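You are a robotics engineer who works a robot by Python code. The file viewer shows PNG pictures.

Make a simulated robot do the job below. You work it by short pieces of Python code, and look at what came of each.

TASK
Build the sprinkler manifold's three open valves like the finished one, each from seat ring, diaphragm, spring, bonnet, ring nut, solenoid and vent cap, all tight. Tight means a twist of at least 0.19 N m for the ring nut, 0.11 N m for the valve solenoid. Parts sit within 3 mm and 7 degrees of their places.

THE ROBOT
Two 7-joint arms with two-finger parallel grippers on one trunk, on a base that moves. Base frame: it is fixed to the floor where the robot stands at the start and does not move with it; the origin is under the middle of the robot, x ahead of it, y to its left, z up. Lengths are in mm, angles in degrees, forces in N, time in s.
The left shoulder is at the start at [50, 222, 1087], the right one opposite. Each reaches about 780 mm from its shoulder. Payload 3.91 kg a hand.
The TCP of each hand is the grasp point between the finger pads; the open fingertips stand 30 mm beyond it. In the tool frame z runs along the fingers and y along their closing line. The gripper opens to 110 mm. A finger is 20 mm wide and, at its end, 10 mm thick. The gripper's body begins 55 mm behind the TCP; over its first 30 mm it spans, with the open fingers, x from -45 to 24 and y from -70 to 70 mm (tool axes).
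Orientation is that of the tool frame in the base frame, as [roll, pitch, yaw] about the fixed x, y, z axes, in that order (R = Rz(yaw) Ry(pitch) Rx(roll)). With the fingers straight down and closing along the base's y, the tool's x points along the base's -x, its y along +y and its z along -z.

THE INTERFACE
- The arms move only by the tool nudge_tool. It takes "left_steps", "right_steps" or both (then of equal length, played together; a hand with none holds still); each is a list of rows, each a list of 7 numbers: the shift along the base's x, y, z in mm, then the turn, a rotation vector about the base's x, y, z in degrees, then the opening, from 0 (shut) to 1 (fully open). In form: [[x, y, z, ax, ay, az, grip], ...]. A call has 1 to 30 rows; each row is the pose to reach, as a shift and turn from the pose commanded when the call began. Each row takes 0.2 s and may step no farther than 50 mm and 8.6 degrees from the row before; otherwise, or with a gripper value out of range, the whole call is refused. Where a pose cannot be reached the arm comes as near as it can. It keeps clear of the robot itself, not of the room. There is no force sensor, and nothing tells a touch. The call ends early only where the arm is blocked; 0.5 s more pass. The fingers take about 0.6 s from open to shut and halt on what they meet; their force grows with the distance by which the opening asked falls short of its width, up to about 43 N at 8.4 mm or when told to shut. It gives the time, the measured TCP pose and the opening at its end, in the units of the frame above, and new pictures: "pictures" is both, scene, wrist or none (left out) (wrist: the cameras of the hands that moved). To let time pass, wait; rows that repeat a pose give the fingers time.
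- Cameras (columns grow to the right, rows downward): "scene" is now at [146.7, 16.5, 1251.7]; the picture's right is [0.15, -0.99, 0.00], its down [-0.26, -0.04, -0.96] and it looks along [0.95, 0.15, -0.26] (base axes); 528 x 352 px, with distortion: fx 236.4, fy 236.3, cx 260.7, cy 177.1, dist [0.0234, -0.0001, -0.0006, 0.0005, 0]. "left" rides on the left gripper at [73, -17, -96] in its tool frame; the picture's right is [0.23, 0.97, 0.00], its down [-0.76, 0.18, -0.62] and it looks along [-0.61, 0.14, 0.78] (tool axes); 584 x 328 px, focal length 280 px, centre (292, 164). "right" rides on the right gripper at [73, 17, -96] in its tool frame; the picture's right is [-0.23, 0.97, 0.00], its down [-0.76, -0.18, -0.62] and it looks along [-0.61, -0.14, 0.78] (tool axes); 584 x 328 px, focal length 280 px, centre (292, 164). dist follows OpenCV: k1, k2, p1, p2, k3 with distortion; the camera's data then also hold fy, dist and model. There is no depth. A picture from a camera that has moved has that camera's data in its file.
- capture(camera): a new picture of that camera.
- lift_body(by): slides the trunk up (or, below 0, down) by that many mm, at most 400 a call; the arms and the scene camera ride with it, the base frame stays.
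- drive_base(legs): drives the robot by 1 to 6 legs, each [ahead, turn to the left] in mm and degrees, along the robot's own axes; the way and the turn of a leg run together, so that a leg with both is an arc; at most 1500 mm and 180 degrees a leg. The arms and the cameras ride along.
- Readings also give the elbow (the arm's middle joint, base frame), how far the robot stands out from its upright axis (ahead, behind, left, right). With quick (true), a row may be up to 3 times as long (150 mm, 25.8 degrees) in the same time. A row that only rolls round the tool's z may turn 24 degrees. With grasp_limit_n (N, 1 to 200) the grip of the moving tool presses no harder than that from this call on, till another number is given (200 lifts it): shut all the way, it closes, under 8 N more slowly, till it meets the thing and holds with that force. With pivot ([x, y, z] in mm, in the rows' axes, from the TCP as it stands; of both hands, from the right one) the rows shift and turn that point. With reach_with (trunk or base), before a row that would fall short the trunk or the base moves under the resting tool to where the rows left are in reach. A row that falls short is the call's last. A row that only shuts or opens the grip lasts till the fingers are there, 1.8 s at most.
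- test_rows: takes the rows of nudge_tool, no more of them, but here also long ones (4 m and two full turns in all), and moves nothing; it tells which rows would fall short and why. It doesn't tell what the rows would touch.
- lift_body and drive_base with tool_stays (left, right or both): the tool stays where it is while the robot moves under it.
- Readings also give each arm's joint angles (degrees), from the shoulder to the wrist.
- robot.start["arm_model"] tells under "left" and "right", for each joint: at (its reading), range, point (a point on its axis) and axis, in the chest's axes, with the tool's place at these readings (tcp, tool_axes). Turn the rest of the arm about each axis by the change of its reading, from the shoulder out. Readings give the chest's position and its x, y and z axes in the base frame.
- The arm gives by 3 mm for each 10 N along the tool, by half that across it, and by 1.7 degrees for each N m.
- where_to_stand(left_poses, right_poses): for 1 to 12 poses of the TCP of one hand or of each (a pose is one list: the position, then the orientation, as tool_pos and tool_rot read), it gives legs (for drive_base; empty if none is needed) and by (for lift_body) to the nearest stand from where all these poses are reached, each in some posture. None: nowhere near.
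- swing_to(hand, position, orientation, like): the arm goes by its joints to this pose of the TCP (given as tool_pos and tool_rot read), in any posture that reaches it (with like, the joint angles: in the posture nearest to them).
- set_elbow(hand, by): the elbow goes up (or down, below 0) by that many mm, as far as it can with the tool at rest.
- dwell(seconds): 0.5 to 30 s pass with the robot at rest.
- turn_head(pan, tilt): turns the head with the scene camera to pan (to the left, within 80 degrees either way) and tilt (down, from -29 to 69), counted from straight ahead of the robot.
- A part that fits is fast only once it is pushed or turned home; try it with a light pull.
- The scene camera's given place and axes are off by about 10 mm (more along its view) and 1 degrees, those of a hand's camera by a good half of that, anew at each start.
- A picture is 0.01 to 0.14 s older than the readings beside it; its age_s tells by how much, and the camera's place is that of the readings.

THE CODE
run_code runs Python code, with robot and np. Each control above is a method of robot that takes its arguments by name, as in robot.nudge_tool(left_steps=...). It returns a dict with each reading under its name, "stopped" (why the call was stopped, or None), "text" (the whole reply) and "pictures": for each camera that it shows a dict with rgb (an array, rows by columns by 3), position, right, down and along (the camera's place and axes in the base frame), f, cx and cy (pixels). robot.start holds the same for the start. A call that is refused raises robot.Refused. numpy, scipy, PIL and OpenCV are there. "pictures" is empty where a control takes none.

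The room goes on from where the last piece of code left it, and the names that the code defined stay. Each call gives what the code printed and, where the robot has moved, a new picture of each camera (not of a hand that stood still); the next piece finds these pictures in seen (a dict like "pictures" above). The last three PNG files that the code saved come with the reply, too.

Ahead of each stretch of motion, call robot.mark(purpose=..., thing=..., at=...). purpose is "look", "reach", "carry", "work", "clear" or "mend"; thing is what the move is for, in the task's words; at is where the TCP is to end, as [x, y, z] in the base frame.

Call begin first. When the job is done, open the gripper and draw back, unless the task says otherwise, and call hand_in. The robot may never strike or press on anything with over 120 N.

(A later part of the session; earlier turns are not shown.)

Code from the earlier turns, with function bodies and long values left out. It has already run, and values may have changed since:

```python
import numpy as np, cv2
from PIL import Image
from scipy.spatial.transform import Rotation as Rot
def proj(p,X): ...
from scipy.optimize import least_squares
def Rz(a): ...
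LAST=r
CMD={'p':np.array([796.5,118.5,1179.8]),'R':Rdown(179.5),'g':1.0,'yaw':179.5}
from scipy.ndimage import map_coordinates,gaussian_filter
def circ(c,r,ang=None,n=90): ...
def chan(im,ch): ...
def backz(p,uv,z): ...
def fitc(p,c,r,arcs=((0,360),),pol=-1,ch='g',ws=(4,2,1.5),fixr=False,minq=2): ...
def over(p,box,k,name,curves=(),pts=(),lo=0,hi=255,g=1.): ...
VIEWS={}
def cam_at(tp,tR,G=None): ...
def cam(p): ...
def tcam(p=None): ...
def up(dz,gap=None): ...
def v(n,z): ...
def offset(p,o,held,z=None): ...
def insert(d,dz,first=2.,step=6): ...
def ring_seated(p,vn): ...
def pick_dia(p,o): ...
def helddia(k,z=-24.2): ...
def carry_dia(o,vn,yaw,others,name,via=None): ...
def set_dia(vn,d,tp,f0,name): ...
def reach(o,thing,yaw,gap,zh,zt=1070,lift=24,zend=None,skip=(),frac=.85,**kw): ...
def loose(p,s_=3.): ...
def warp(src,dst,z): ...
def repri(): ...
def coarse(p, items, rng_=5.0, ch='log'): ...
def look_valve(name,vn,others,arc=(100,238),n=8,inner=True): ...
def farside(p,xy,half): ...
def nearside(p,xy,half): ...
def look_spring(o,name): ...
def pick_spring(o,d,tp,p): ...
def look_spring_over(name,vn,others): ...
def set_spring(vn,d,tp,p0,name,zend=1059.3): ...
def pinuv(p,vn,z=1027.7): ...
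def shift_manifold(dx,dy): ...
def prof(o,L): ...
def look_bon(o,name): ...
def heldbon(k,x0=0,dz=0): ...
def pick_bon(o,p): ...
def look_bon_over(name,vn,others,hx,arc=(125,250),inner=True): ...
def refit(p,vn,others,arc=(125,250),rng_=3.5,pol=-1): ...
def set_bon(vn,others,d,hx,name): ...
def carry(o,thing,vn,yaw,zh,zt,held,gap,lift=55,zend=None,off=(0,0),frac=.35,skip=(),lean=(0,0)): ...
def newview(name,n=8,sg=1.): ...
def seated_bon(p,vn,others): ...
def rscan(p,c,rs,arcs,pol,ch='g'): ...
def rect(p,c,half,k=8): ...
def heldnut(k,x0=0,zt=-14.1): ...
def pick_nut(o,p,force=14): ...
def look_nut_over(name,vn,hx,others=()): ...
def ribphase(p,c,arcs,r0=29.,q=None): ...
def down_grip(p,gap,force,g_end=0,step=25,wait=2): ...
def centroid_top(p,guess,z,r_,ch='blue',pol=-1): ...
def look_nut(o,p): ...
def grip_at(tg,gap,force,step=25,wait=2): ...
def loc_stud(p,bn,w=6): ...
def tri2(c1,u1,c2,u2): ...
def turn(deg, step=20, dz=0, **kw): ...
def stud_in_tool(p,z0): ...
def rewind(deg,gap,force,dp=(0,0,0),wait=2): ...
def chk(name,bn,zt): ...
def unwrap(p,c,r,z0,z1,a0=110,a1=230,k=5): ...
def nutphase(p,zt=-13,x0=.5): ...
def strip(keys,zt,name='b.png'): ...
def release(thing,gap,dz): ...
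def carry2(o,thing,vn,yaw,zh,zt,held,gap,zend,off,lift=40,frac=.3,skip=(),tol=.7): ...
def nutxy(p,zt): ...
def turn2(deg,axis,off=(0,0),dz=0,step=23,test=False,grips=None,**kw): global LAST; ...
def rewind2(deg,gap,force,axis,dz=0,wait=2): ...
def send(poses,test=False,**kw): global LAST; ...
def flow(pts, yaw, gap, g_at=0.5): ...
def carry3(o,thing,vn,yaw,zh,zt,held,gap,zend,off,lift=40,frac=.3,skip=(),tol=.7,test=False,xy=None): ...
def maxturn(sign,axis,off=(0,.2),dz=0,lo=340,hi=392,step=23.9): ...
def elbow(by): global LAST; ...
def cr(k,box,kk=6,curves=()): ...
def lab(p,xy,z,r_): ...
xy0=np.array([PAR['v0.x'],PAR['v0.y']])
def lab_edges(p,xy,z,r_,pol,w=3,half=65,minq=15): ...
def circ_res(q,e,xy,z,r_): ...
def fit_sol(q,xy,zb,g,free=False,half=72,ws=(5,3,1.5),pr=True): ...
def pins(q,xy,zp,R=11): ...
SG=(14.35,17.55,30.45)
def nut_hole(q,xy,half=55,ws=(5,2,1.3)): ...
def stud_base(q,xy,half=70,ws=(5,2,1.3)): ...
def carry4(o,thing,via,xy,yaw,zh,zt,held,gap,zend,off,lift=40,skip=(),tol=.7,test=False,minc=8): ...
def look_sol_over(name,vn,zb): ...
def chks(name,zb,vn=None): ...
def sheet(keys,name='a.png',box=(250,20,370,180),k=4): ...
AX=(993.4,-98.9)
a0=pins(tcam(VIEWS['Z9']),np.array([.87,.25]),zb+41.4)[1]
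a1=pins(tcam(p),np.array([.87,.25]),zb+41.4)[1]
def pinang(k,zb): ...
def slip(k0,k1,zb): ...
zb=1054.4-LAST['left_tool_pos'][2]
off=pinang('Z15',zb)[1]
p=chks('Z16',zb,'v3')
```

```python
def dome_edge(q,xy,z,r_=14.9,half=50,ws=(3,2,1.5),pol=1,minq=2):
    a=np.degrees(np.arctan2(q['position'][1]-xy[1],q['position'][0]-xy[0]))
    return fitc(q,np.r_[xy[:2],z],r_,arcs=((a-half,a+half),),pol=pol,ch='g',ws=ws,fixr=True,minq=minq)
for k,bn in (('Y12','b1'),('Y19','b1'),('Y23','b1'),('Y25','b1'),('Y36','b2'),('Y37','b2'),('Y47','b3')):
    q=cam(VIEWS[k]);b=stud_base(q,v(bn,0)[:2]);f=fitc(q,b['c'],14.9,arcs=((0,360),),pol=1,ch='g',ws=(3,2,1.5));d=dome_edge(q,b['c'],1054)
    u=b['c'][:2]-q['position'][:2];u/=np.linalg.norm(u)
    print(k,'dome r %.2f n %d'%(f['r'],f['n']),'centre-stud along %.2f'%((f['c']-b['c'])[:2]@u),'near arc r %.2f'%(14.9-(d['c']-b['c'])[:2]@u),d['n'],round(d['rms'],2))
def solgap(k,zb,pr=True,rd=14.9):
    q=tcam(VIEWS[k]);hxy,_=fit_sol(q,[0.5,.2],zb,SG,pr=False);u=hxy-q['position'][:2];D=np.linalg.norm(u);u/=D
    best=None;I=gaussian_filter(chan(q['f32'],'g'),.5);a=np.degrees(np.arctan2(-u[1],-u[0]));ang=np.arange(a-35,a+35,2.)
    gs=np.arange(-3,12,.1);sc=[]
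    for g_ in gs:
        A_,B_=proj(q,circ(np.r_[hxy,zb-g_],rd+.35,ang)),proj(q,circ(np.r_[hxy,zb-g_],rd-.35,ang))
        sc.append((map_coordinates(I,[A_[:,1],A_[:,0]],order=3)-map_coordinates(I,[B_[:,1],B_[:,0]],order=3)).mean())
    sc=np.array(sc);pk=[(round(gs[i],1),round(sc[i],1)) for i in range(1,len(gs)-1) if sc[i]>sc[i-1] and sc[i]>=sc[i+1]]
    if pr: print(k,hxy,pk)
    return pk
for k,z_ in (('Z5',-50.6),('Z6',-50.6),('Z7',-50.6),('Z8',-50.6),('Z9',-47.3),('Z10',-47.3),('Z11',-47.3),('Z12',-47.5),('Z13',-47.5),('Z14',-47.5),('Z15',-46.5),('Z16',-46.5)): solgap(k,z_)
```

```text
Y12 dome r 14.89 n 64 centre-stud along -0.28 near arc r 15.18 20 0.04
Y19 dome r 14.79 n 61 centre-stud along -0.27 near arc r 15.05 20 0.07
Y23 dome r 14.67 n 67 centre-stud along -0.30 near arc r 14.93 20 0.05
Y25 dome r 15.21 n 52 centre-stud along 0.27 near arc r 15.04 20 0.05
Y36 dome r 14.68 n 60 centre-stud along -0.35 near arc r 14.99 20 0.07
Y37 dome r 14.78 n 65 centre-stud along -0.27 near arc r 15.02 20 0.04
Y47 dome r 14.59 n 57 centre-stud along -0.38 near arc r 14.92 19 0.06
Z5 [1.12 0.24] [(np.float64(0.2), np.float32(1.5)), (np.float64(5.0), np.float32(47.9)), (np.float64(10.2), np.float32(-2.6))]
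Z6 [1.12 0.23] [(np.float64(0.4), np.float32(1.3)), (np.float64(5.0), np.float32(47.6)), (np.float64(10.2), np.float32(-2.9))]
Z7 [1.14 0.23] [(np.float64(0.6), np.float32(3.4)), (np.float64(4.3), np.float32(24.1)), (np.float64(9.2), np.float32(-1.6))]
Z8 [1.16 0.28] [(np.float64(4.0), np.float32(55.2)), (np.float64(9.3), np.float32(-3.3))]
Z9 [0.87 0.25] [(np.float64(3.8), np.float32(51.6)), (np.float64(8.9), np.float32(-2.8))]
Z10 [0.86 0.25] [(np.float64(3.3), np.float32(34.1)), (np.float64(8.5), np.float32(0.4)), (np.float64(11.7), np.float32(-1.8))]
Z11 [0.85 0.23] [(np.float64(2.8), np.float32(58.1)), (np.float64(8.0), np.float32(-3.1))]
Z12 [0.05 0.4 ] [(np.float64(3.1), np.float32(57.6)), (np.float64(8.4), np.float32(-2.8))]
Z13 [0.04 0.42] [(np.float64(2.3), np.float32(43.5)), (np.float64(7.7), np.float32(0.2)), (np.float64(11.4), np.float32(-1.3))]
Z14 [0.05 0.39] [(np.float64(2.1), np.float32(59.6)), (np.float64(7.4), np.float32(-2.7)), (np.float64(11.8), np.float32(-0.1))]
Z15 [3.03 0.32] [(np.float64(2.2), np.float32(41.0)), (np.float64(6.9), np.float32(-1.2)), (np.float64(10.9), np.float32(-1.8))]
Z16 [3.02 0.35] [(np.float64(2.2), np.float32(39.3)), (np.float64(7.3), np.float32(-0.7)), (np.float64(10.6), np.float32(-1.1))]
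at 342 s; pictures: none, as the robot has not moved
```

```python
def solgap_w(q,xy,zb,rd=15.03,half=35):
    hxy,_=fit_sol(q,xy,zb,SG,pr=False,half=60);u=hxy-q['position'][:2];u/=np.linalg.norm(u)
    I=gaussian_filter(chan(q['f32'],'g'),.5);a=np.degrees(np.arctan2(-u[1],-u[0]));ang=np.arange(a-half,a+half,2.)
    gs=np.arange(-4,8,.1);sc=[]
    for g_ in gs:
        A_,B_=proj(q,circ(np.r_[hxy,zb-g_],rd+.35,ang)),proj(q,circ(np.r_[hxy,zb-g_],rd-.35,ang))
        sc.append((map_coordinates(I,[A_[:,1],A_[:,0]],order=3)-map_coordinates(I,[B_[:,1],B_[:,0]],order=3)).mean())
    sc=np.array(sc);return hxy,[(round(float(gs[i]),1),round(float(sc[i]))) for i in range(1,len(gs)-1) if sc[i]>sc[i-1] and sc[i]>=sc[i+1]]
ims=[]
for k in ('Y3','X13','Y10','Y11','X14'):
    q=cam(VIEWS[k]);hxy,pk=solgap_w(q,xy0,1054);print(k,hxy,pk)
    if k in('X13','Y10'):
        u=proj(q,np.r_[hxy,1058])[0];ims.append(over(q,(u[0]-40,u[1]-45,u[0]+40,u[1]+35),8,None,[circ(np.r_[hxy,1054],15.03),circ(np.r_[hxy,1054],13.3),circ(np.r_[hxy,1054+17.55],14.35)],g=.7)[:630,:630])
Image.fromarray(np.hstack(ims)).save('a.png')
```

```text
Y3 [982.4  253.71] [(-0.1, 40), (2.7, -1), (5.1, 3), (7.1, -3)]
X13 [982.69 252.59] [(-2.5, 12), (-0.7, 52), (2.1, -1), (4.7, 4), (6.8, -3)]
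Y10 [982.51 256.32] [(-1.6, 7), (0.1, 43), (2.8, 0), (5.2, 4), (7.5, -2)]
Y11 [982.63 255.79] [(-1.0, 8), (0.3, 42), (2.6, 1), (5.0, 5), (6.8, -2)]
X14 [983.49 255.26] [(-1.2, 11), (0.3, 55), (2.4, 0), (5.3, 6), (7.5, -2)]
at 342 s; pictures: a.png
```

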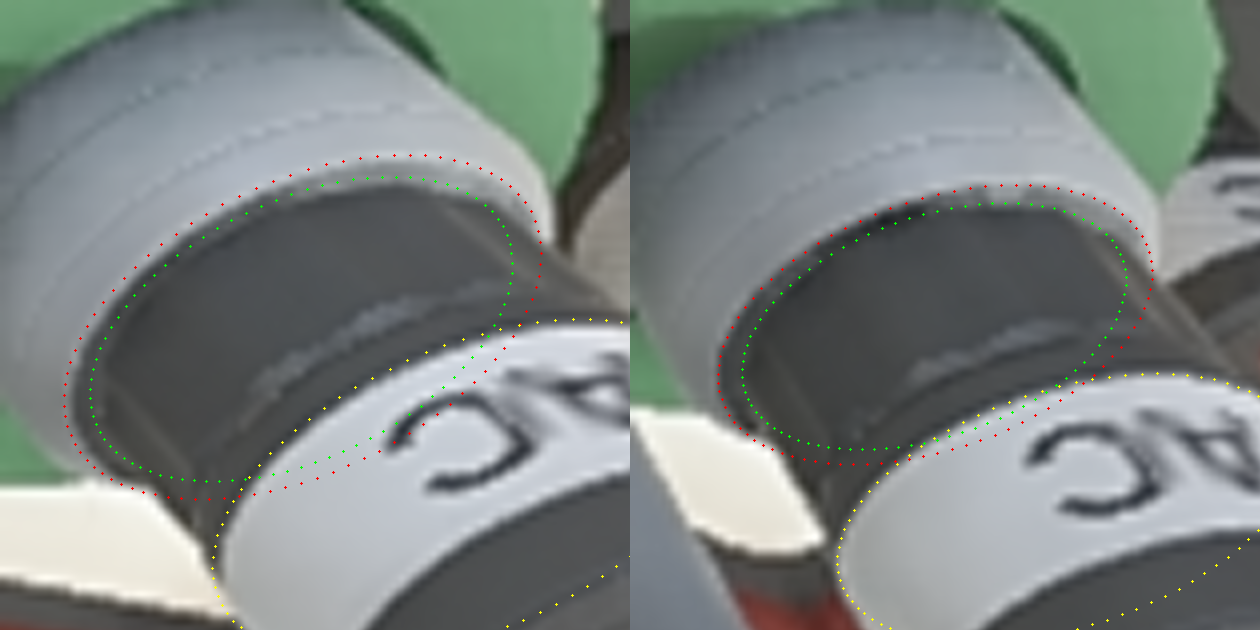

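```python
off=np.array([2.8,.3])
t=turn2(160,AX,off,dz=-.4,test=True);assert t.startswith('every'),t
r=turn2(160,AX,off,dz=-.4,pictures='wrist');p=chks('Z17',zb,'v3');solgap('Z17',-46.5);s_=slip('Z16','Z17',zb);print(s_)
sheet(['Z16','Z17'],k=5)
```

```text
t 344.1 cmd [ 990.59  -98.81 1100.5 ] yaw -188.0 err [-0.09  0.41 -1.3 ] [-0.13 -0.18 -0.6 ] gap 26.5 q [125, 32, 135, 52, 23, 71, -171] allow [10.0, -360.0] stopped None
Z17 held [3.04 0.49] pins 83.9 nut rel: along -0.46 across -0.14, bottom 1053.6
Z17 [3.02 0.31] [(np.float64(2.1), np.float32(60.7)), (np.float64(7.2), np.float32(-2.9)), (np.float64(11.1), np.float32(-1.5))]
4.399764118326388
at 344 s; pictures: scene, left, a.png
```

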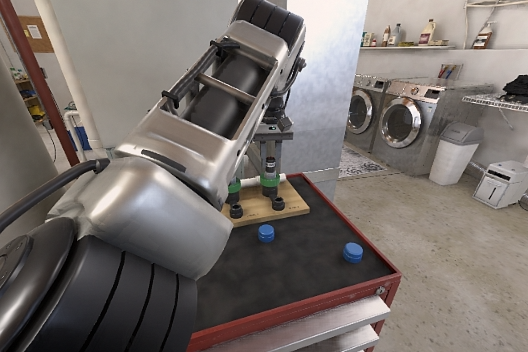

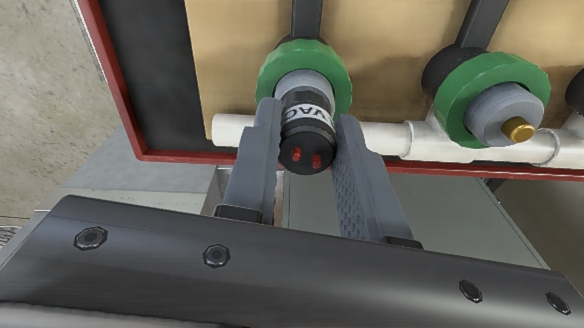

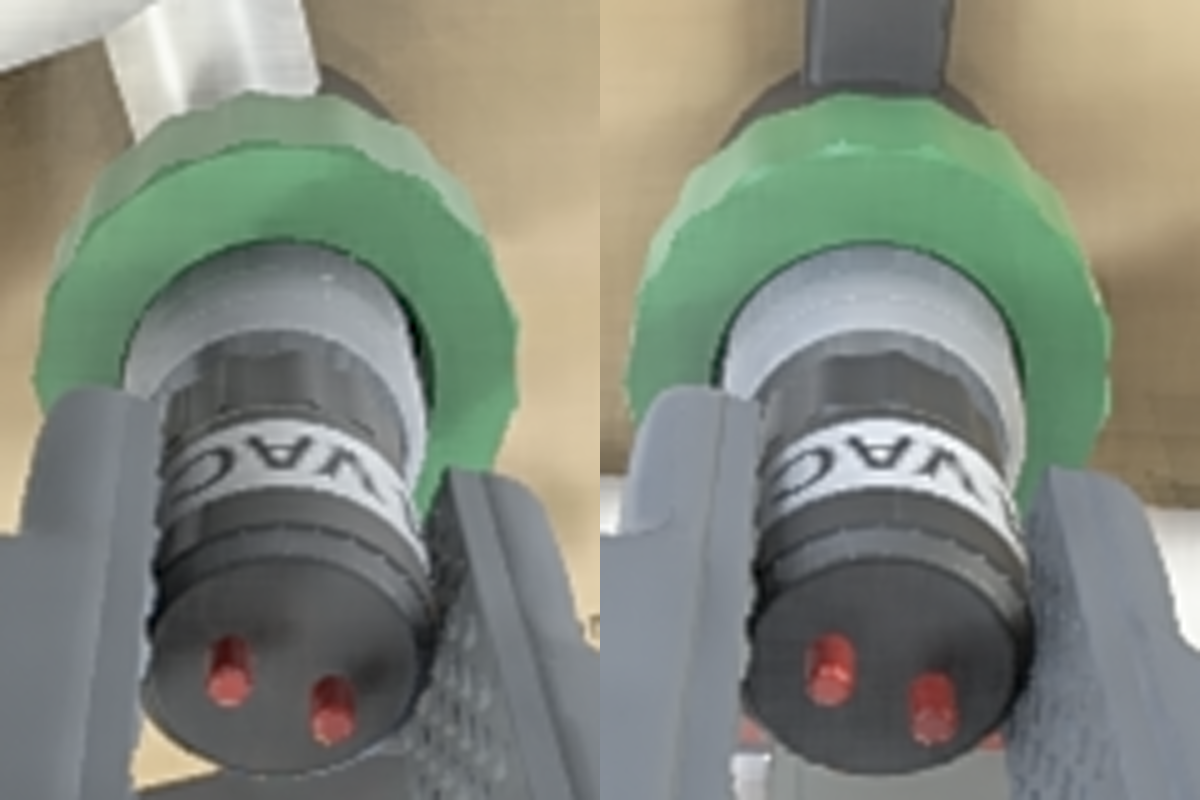

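```python
r=rewind2(354,42,16,(993.2,-99.0),dz=.5)
zb=1055-LAST['left_tool_pos'][2];p=chks('Z18',zb,'v3');off=pinang('Z18',zb)[1];solgap('Z18',zb)
AX=(993.3,-99.0)
r=turn2(220,AX,off,dz=-.6,pictures='wrist');p=chks('Z19',zb,'v3');print(slip('Z18','Z19',zb));solgap('Z19',zb)
if abs(slip('Z18','Z19',zb))<10:
    t=turn2(138,AX,off,dz=-.4,test=True);assert t.startswith('every'),t
    r=turn2(138,AX,off,dz=-.4,pictures='wrist');p=chks('Z20',zb,'v3');solgap('Z20',zb);sheet(['Z18','Z19','Z20'],k=4)
else: sheet(['Z18','Z19'],k=5)
```

```text
t 344.6 cmd [ 990.59  -98.81 1100.5 ] err [-0.09 -0.29 -1.1 ] [-0.13 -0.18 -0.7 ] gap 41.6 q [125, 31, 135, 52, 23, 71, -171] chest z 1236.6 stopped None
t 348.1 cmd [ 993.2  -99.  1101. ] yaw 166.0 err [ 1.1 -0.4 -0.4] [ 0.15  0.17 -0.4 ] gap 41.6 q [102, 23, 97, 50, 74, 89, 169] allow [360.0, 0.0] stopped None
t 350.2 cmd [ 993.2  -99.  1101. ] err [ 1.3 -0.7 -0.4] [ 0.12  0.07 -0.7 ] gap 26.8 q [102, 23, 97, 50, 74, 89, 169] chest z 1238.4 stopped None
Z18 held [-1.75  0.05] pins 85.8 nut rel: along 0.42 across -0.13, bottom 1055.5
Z18 [-1.75  0.05] [(np.float64(1.6), np.float32(58.4)), (np.float64(6.8), np.float32(-2.4)), (np.float64(10.6), np.float32(-0.8))]
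t 353.0 cmd [ 992.31  -97.55 1100.4 ] yaw -54.0 err [ 2.59 -0.65  0.1 ] [-0.06  0.08 -0.6 ] gap 26.8 q [114, 26, 115, 51, 50, 79, -47] allow [140.0, -220.0] stopped None
Z19 held [-1.76  0.05] pins 85.5 nut rel: along 0.52 across 0.60, bottom 1055.1
-0.3669430508834495
Z19 [-1.76  0.05] [(np.float64(0.9), np.float32(46.3)), (np.float64(6.1), np.float32(-0.2)), (np.float64(9.6), np.float32(-1.9))]
t 354.8 cmd [ 995.    -99.42 1100.  ] yaw -192.0 err [2.   0.22 0.6 ] [-0.17  0.14 -0.7 ] gap 26.8 q [125, 34, 137, 49, 20, 72, -173] allow [0.0, -360.0] stopped None
Z20 held [-1.74  0.05] pins 87.6 nut rel: along -0.85 across 0.96, bottom 1053.9
Z20 [-1.75  0.05] [(np.float64(0.6), np.float32(61.1)), (np.float64(5.7), np.float32(-2.6)), (np.float64(9.8), np.float32(-1.6))]
at 355 s; pictures: scene, left, a.png
```

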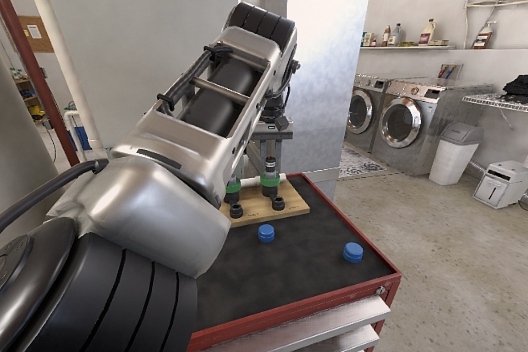

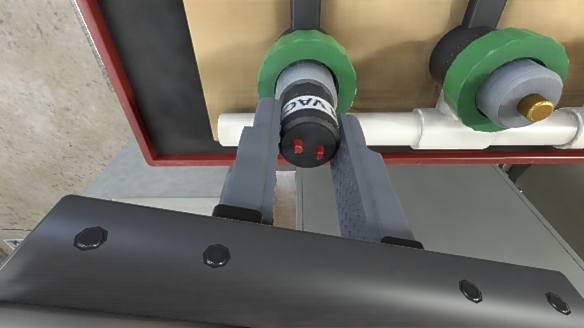

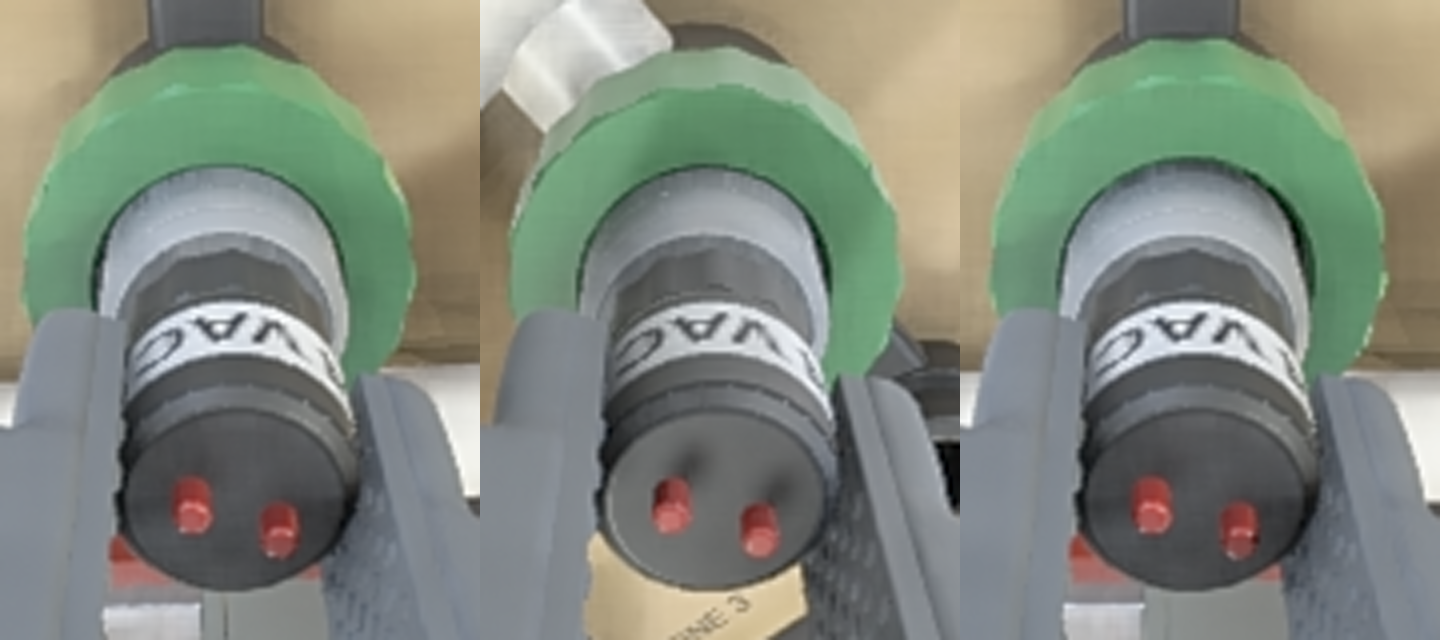

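```python
r=rewind2(300,42,16,(993.2,-99.0),dz=.3)
zb=1054.4-LAST['left_tool_pos'][2];p=chks('Z21',zb,'v3');off=pinang('Z21',zb)[1];solgap('Z21',zb)
r=turn2(200,AX,off,dz=-.5,pictures='wrist');p=chks('Z22',zb,'v3');print(slip('Z21','Z22',zb));solgap('Z22',zb)
sheet(['Z21','Z22'],k=5)
```

```text
t 355.1 cmd [ 995.    -99.42 1100.  ] err [2.1  0.12 0.8 ] [-0.08  0.12 -0.8 ] gap 42.1 q [125, 34, 137, 49, 20, 72, -173] chest z 1235.0 stopped None
t 358.2 cmd [ 993.2  -99.  1100.3] yaw 108.0 err [0.  0.3 0.4] [-0.03  0.1  -0.8 ] gap 42.1 q [105, 23, 101, 51, 68, 86, 111] allow [300.0, -60.0] stopped None
t 360.3 cmd [ 993.2  -99.  1100.3] err [1.1 0.8 0.7] [ 0.  -0.  -0.7] gap 27.1 q [105, 23, 101, 51, 68, 86, 111] chest z 1239.1 stopped None
Z21 held [1.98 0.04] pins 145.1 nut rel: along -1.30 across 0.40, bottom 1054.2
Z21 [1.98 0.04] [(np.float64(0.6), np.float32(62.6)), (np.float64(5.4), np.float32(-1.2)), (np.float64(9.4), np.float32(-1.1))]
t 362.7 cmd [ 993.27 -100.98 1099.8 ] yaw -92.0 err [1.13 0.18 2.4 ] [-0.11 -0.2  -0.6 ] gap 27.1 q [116, 27, 120, 50, 44, 77, -82] allow [100.0, -260.0] stopped None
Z22 held [1.97 0.03] pins 144.8 nut rel: along 0.62 across 0.45, bottom 1055.2
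-0.34120679941548815
Z22 [1.97 0.03] [(np.float64(0.5), np.float32(57.7)), (np.float64(5.6), np.float32(2.1))]
at 363 s; pictures: scene, left, a.png
```

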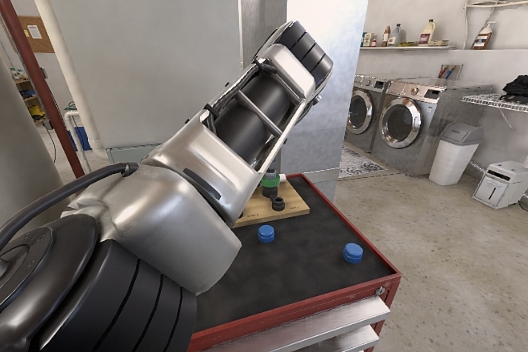

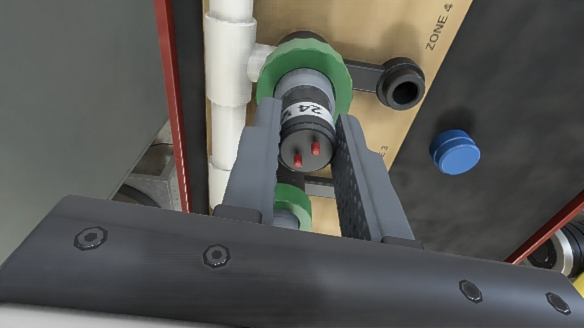

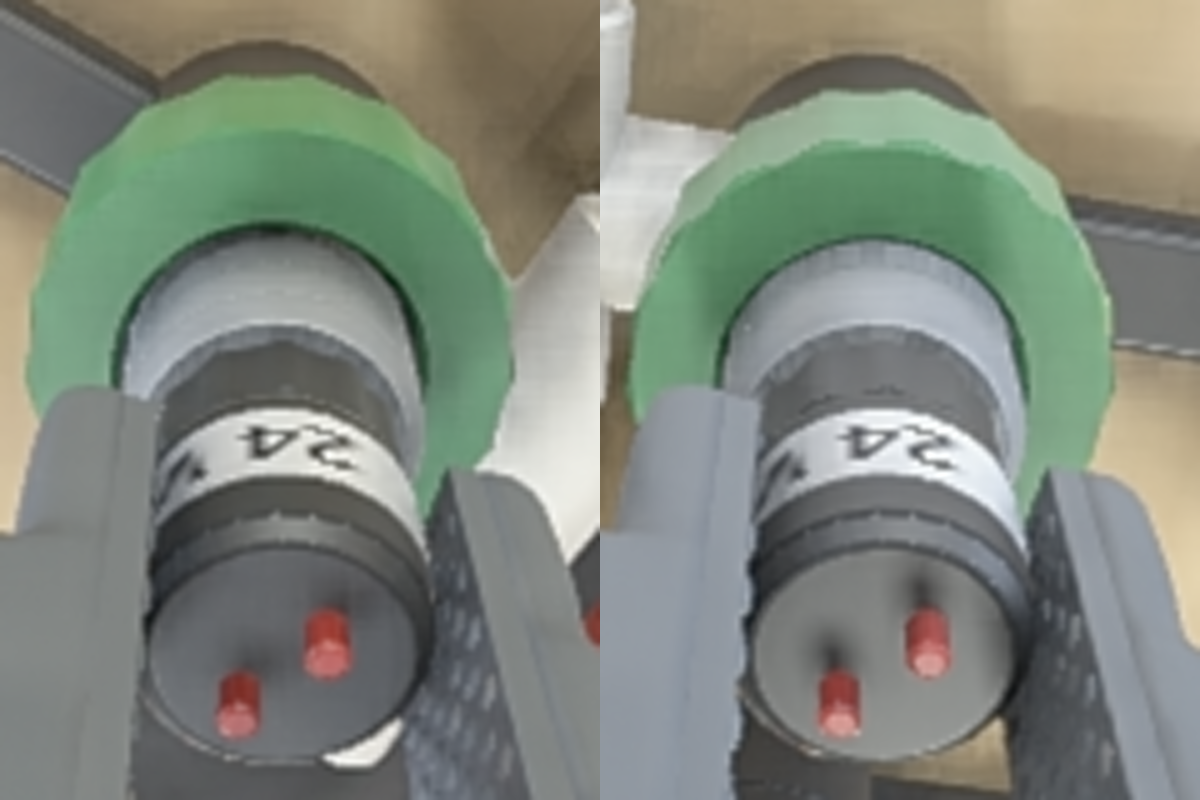

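```python
t=turn2(96,AX,off,dz=-.3,test=True);assert t.startswith('every'),t
r=turn2(96,AX,off,dz=-.3,pictures='wrist');p=chks('Z23',zb,'v3');print(slip('Z21','Z23',zb));solgap('Z23',zb)
sheet(['Z20','Z22','Z23'],k=4)
```

```text
t 364.1 cmd [ 991.34  -98.77 1099.5 ] yaw -188.0 err [ 0.46 -0.83  0.9 ] [-0.03 -0.2  -0.9 ] gap 27.1 q [124, 31, 134, 52, 25, 72, -172] allow [0.0, -350.0] stopped None
Z23 held [1.96 0.03] pins 149.3 nut rel: along -0.25 across 0.99, bottom 1053.6
4.227046172854983
Z23 [1.97 0.03] [(np.float64(0.5), np.float32(60.0)), (np.float64(5.3), np.float32(-2.5)), (np.float64(9.0), np.float32(-0.5))]
at 364 s; pictures: scene, left, a.png
```

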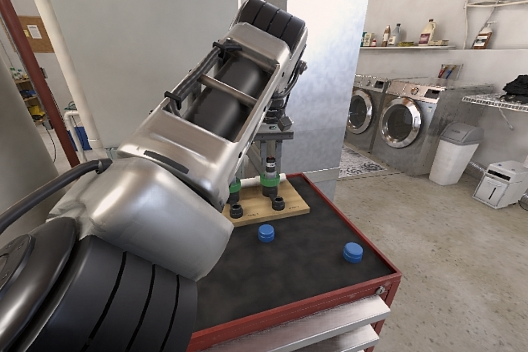

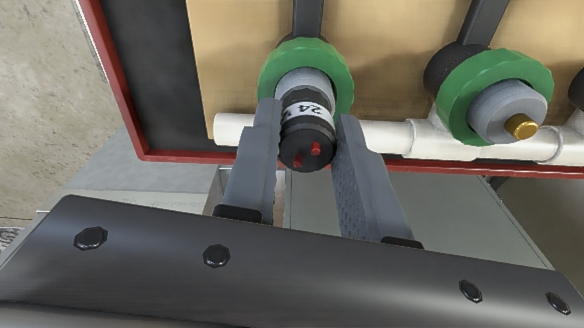

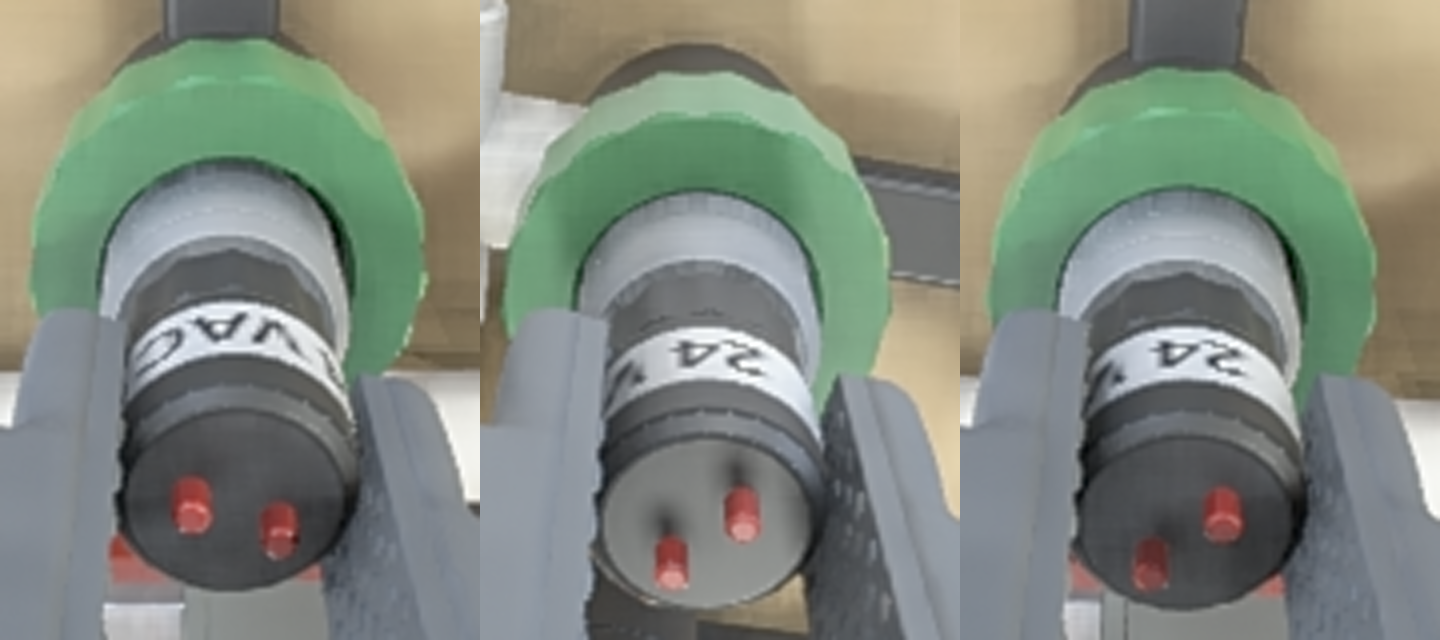

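```python
def relpose(k0,k1,pr=True):
    # hand's motion between two stored views, from the texture of the board and mat
    p0,p1=VIEWS[k0],VIEWS[k1];q0=cam_at(*p0['T0']);g0,g1=[np.clip(x['f32'].mean(2),0,255).astype(np.uint8) for x in(p0,p1)]
    uu,vv=np.meshgrid(np.arange(584.),np.arange(328.));X=backz(q0,np.c_[uu.ravel(),vv.ravel()],985.).reshape(328,584,3)
    m=(X[...,0]>700)&(X[...,0]<1090)&(X[...,1]>-265)&(X[...,1]<400)&(vv<185+(uu-60)*.14)&~((uu>205)&(uu<420)&(vv>60))&~((uu>245)&(uu<365))&(uu>8)&(uu<576)&(vv>8)
    pts=cv2.goodFeaturesToTrack(g0,400,.01,5,mask=m.astype(np.uint8)*255)
    n1,st,er=cv2.calcOpticalFlowPyrLK(g0,g1,pts,None,winSize=(15,15),maxLevel=2,criteria=(3,50,.001))
    a,b=pts[st[:,0]==1,0].astype(float),n1[st[:,0]==1,0].astype(float);W=backz(q0,a,985.)
    def f(x):
        q=cam_at(p0['T0'][0]+x[:3],Rot.from_rotvec(np.radians(x[3:])).as_matrix()@p0['T0'][1]);return np.r_[(proj(q,W)-b).ravel(),x[:3]*.02]
    so=least_squares(f,np.zeros(6),loss='cauchy',f_scale=.1)
    if pr: print(k0,'->',k1,'shift',so.x[:3],'rot',np.round(so.x[3:],3).tolist(),'n',len(a),'med px %.3f'%np.median(np.abs(so.fun)))
    return so.x
r=rewind2(180,42,200,(993.3,-99.0),dz=.3,wait=1)
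zb=1054.-LAST['left_tool_pos'][2];p=chks('Z24',zb,'v3');off=pinang('Z24',zb)[1];solgap('Z24',zb)
p0=CMD['p'].copy()
r=send([(p0+[0,0,z],CMD['R'],0) for z in (-4,-8)],pictures='wrist')
p=chks('Z25',zb,'v3');solgap('Z25',zb);relpose('Z24','Z25');sheet(['Z24','Z25'],k=5)
```

```text
t 364.6 cmd [ 991.34  -98.77 1099.5 ] err [ 1.56 -0.83  0.2 ] [-0.   0.  -0.7] gap 42.0 q [124, 31, 134, 51, 25, 72, -171] chest z 1235.7 stopped None
t 366.6 cmd [ 993.3  -99.  1099.8] yaw -8.0 err [ 1.2 -0.7  0.8] [-0.17  0.23 -0.5 ] gap 42.0 q [111, 25, 111, 50, 57, 81, -2] allow [180.0, -170.0] stopped None
t 367.4 cmd [ 993.3  -99.  1099.8] err [ 1.2 -0.7  1. ] [-0.07  0.21 -0.5 ] gap 26.5 q [111, 25, 111, 50, 57, 81, -2] chest z 1238.7 stopped None
Z24 held [2.51 0.33] pins 28.9 nut rel: along -0.82 across 0.43, bottom 1053.5
Z24 [2.51 0.33] [(np.float64(0.8), np.float32(38.3)), (np.float64(5.7), np.float32(-1.1)), (np.float64(9.6), np.float32(-2.3))]
t 368.0 cmd [ 993.3  -99.  1091.8] err [ 1.  -0.8  9. ] [-0.23 -0.17 -0.6 ] gap 26.5 q [110, 25, 111, 50, 57, 81, -2] chest z 1237.9 stopped None
Z25 held [2.51 0.33] pins 13.4 nut rel: along -0.73 across 0.58, bottom 1053.8
Z25 [2.51 0.33] [(np.float64(0.8), np.float32(40.1)), (np.float64(5.7), np.float32(-1.2)), (np.float64(9.5), np.float32(-2.4))]
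Z24 -> Z25 shift [-0.36 -0.21 -0.12] rot [0.097, -0.268, -0.004] n 299 med px 0.157
at 368 s; pictures: scene, left, a.png
```

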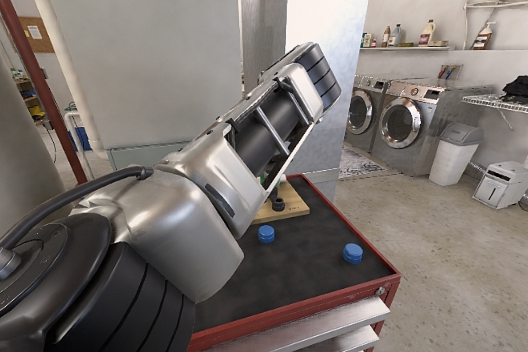

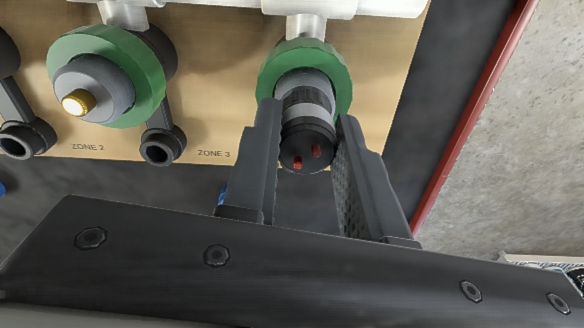

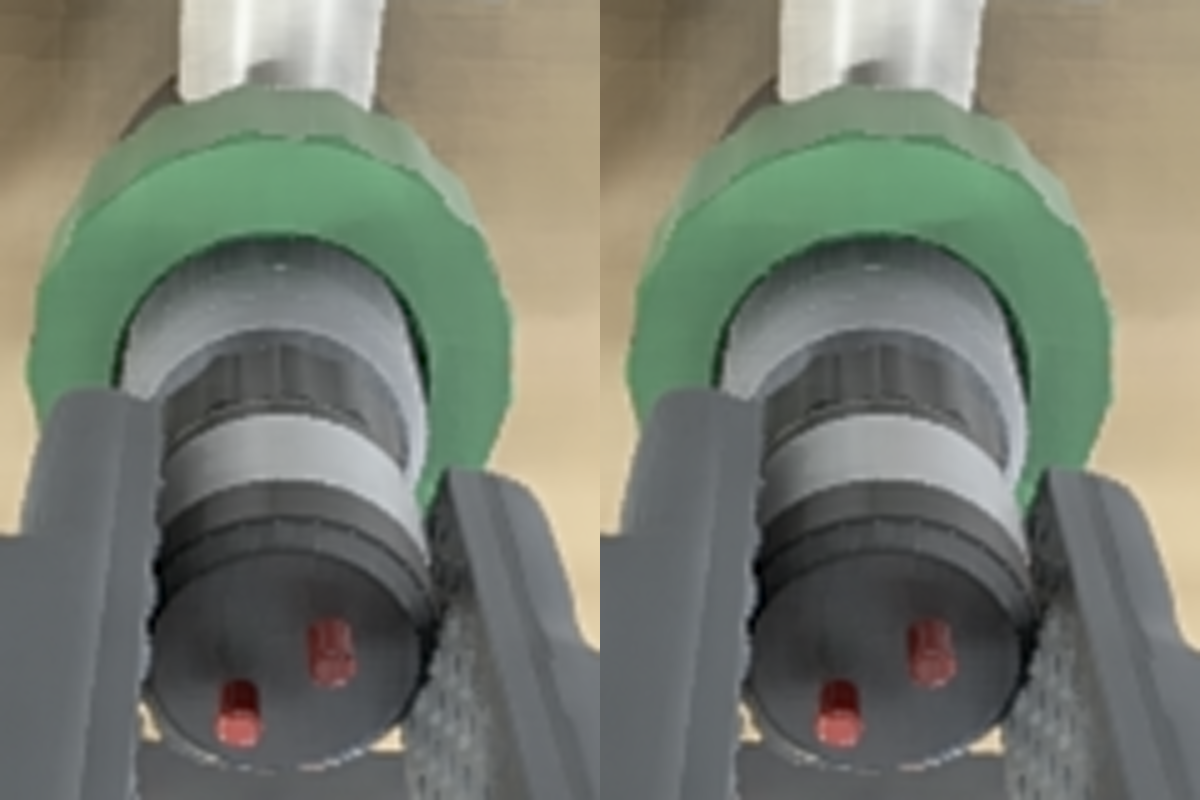

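```python
AX2=CMD['p'][:2]+(Rz(CMD['yaw']-180)@np.r_[off,0])[:2]
r=turn2(20,AX2,off,step=5,pictures='wrist');p=chks('Z26',zb,'v3');solgap('Z26',zb);sheet(['Z25','Z26'],k=5)
```

```text
t 369.2 cmd [ 993.14  -99.86 1091.8 ] yaw -28.0 err [ 0.76 -0.44  7.7 ] [-0.14 -0.26 -0.4 ] gap 26.5 q [111, 25, 112, 50, 54, 80, -21] allow [160.0, -190.0] stopped None
Z26 held [2.51 0.33] pins 145.5 nut rel: along -1.49 across -0.39, bottom 1052.8
Z26 [2.51 0.33] [(np.float64(0.8), np.float32(40.5)), (np.float64(5.9), np.float32(-0.7)), (np.float64(9.2), np.float32(-0.8))]
at 369 s; pictures: scene, left, a.png
```

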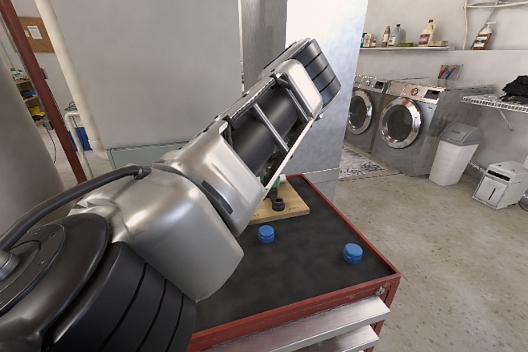

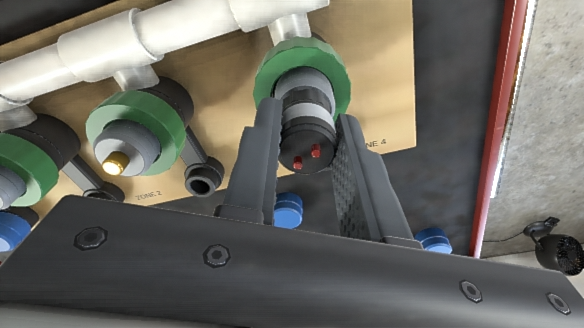

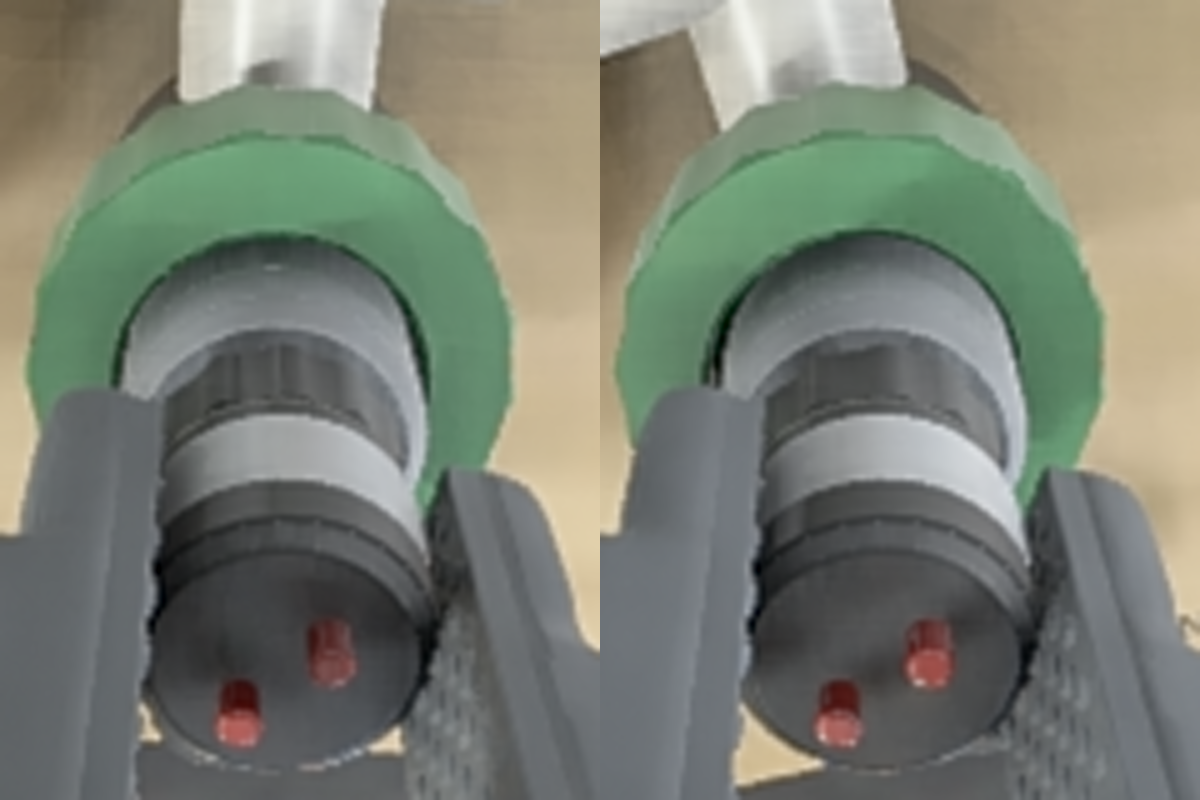

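```python
p0=CMD['p'].copy()
r=send([(p0+[0,0,z],CMD['R'],0) for z in (4,7.5)],pictures='wrist')
p=chks('Z27',zb,'v3');x=relpose('Z26','Z27');sheet(['Z26','Z27'],k=5)
```

```text
t 369.8 cmd [ 993.14  -99.86 1099.3 ] err [ 0.96 -0.44  0.2 ] [ 0.   0.  -0.6] gap 26.5 q [112, 25, 112, 50, 54, 80, -21] chest z 1237.9 stopped None
Z27 held [2.52 0.34] pins 144.6 nut rel: along -1.54 across -0.35, bottom 1052.6
Z26 -> Z27 shift [-0.15  0.29  0.39] rot [-0.085, 0.042, -0.254] n 314 med px 0.267
at 370 s; pictures: scene, a.png
```

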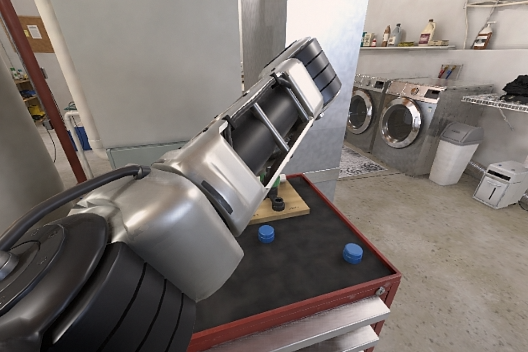

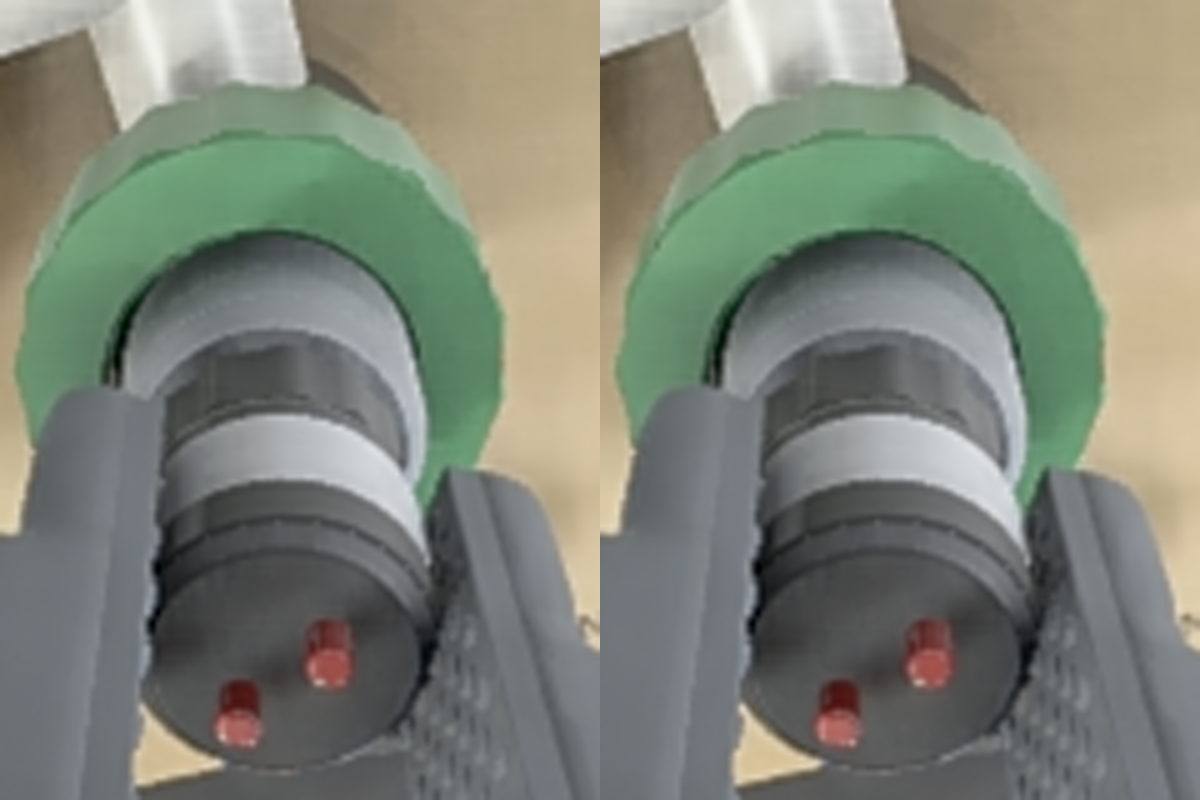

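```python
def relpose(k0,k1,pr=True,half=None):
    p0,p1=VIEWS[k0],VIEWS[k1];q0=cam_at(*p0['T0']);g0,g1=[gaussian_filter(x['f32'].mean(2).astype(float),.8) for x in(p0,p1)]
    uu,vv=np.meshgrid(np.arange(584.),np.arange(328.));X=backz(q0,np.c_[uu.ravel(),vv.ravel()],985.).reshape(328,584,3)
    m=(X[...,0]>700)&(X[...,0]<1095)&(X[...,1]>-275)&(X[...,1]<410)&(vv<185+(uu-60)*.14)&~((uu>205)&(uu<420)&(vv>80))&~((uu>265)&(uu<345)&(vv>55))&(uu>6)&(uu<578)&(vv>6)
    gy,gx=np.gradient(g0);G=np.hypot(gx,gy);m&=G>3.
    if half is not None: m&=((uu//24+vv//24)%2==half)
    W=X[m];I0=g0[m];from scipy.ndimage import spline_filter
    C1=spline_filter(g1,3);w=1/np.sqrt(1+(G[m]/12)**2)
    def f(x):
        q=cam_at(p0['T0'][0]+x[:3],Rot.from_rotvec(np.radians(x[3:6])).as_matrix()@p0['T0'][1]);u=proj(q,W)
        return np.r_[(map_coordinates(C1,[u[:,1],u[:,0]],order=3,prefilter=False,mode='nearest')*(1+x[6])+x[7]-I0)*w,x[:3]*.5]
    so=least_squares(f,np.zeros(8),loss='cauchy',f_scale=1.,jac=lambda x:np.array([(f(x+d)-f(x-d))/.02 for d in np.eye(8)*.01]).T)
    if pr: print(k0,'->',k1,'shift',so.x[:3],'rot',np.round(so.x[3:6],3).tolist(),'n',len(W),'med %.2f'%np.median(np.abs(so.fun)))
    return so.x
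for a_,b_ in (('Z24','Z25'),('Z26','Z27')):
    for h in (None,0,1): relpose(a_,b_,half=h)
relpose('Z5','Z6');relpose('Y11','Y12');relpose('Y25','Y26')
```

```text
Z24 -> Z25 shift [-0.35 -0.1  -0.01] rot [0.055, -0.238, -0.01] n 23147 med 1.12
Z24 -> Z25 shift [-0.37 -0.1   0.  ] rot [0.056, -0.258, 0.005] n 11126 med 1.10
Z24 -> Z25 shift [-0.32 -0.11 -0.03] rot [0.054, -0.219, -0.023] n 12021 med 1.12
Z26 -> Z27 shift [ 0.17  0.1  -0.07] rot [0.03, 0.162, -0.219] n 28217 med 1.28
Z26 -> Z27 shift [ 0.15  0.11 -0.05] rot [0.027, 0.15, -0.215] n 14212 med 1.31
Z26 -> Z27 shift [ 0.19  0.07 -0.09] rot [0.035, 0.177, -0.223] n 14005 med 1.25
Z5 -> Z6 shift [-0.1   0.23  0.12] rot [-0.176, -0.034, -0.084] n 17618 med 1.02
Y11 -> Y12 shift [-0.04  0.04 -0.08] rot [-0.033, -0.055, -0.025] n 23204 med 0.54
Y25 -> Y26 shift [ 0.01 -0.01 -0.  ] rot [0.008, -0.01, 0.037] n 11474 med 0.36
at 370 s; pictures: none, as the robot has not moved
```

```python
p0=CMD['p'].copy()
r=send([(p0+[0,0,z],CMD['R'],0) for z in (-6,-12.5)],pictures='wrist')
p=chks('Z28',zb,'v3');relpose('Z27','Z28')
r=turn2(20,AX2,off,step=10,pictures='wrist');p=chks('Z29',zb,'v3');solgap('Z29',zb);sheet(['Z27','Z28','Z29'],k=4)
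```

```text
t 370.5 cmd [ 993.14  -99.86 1086.8 ] err [ 0.66 -0.14 12.6 ] [-0.01 -0.22 -0.7 ] gap 26.5 q [111, 25, 112, 50, 55, 80, -21] chest z 1238.6 stopped None
Z28 held [2.51 0.33] pins 144.2 nut rel: along -1.52 across -0.13, bottom 1053.2
Z27 -> Z28 shift [-0.28  0.19 -0.04] rot [0.125, -0.229, -0.048] n 28723 med 1.24
t 371.3 cmd [ 992.69 -100.62 1086.8 ] yaw -48.0 err [ 0.41  0.02 13.2 ] [ 0.11 -0.57 -0.2 ] gap 26.5 q [112, 26, 114, 50, 52, 79, -40] allow [140.0, -210.0] stopped None
Z29 held [2.51 0.3 ] pins 145.3 nut rel: along -0.54 across -0.48, bottom 1053.6
Z29 [2.51 0.3 ] [(np.float64(0.7), np.float32(42.6)), (np.float64(6.0), np.float32(-0.1)), (np.float64(9.1), np.float32(-0.8))]
at 371 s; pictures: scene, left, a.png
```

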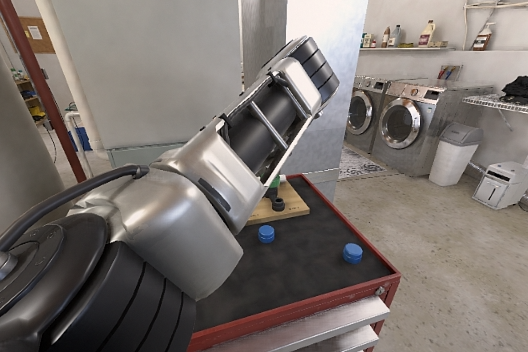

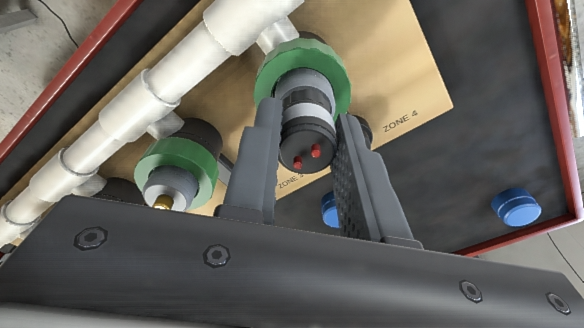

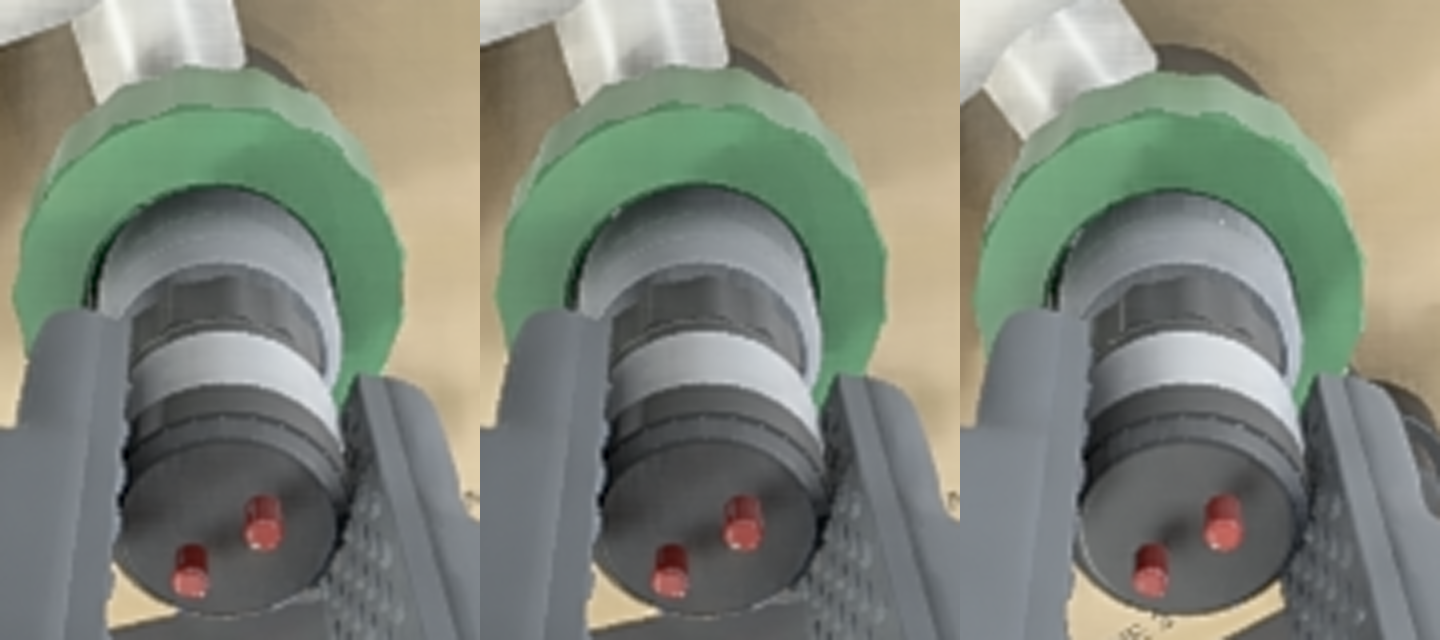

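```python
p0=CMD['p'].copy()
r=send([(p0+[0,0,z],CMD['R'],0) for z in (6,12.5)],pictures='wrist')
p=chks('Z30',zb,'v3');x=relpose('Z29','Z30');print('twist N m',-x[5]/1.7)
```

```text
t 372.0 cmd [ 992.69 -100.62 1099.3 ] err [0.81 0.02 0.7 ] [ 0.13 -0.29 -0.4 ] gap 26.5 q [112, 25, 114, 50, 52, 79, -40] chest z 1238.0 stopped None
Z30 held [2.51 0.3 ] pins 144.7 nut rel: along -0.73 across -0.40, bottom 1053.0
Z29 -> Z30 shift [ 0.48  0.07 -0.18] rot [0.047, 0.361, -0.223] n 25804 med 1.14
twist N m 0.1311743841771198
at 372 s; pictures: scene
```

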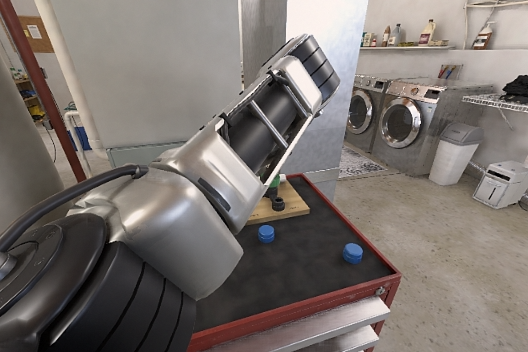

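```python
release('solenoid',44,55)
p=newview('Z31',8,.8);x=relpose('Z30','Z31');x=relpose('Z29','Z31')
sheet(['Z30','Z31'],k=5)
```

```text
t 372.6 cmd [ 992.69 -100.62 1099.3 ] err [ 1.31 -1.38 -1.2 ] [ 0.13 -0.29 -0.5 ] gap 44.8 q [112, 25, 114, 50, 52, 79, -40] chest z 1238.3 stopped None
Z30 -> Z31 shift [-0.32 -1.15 -0.98] rot [0.043, 0.003, -0.026] n 25475 med 1.52
Z29 -> Z31 shift [ 0.12 -1.08 -1.13] rot [0.092, 0.361, -0.253] n 25804 med 1.55
at 373 s; pictures: scene, left, a.png
```

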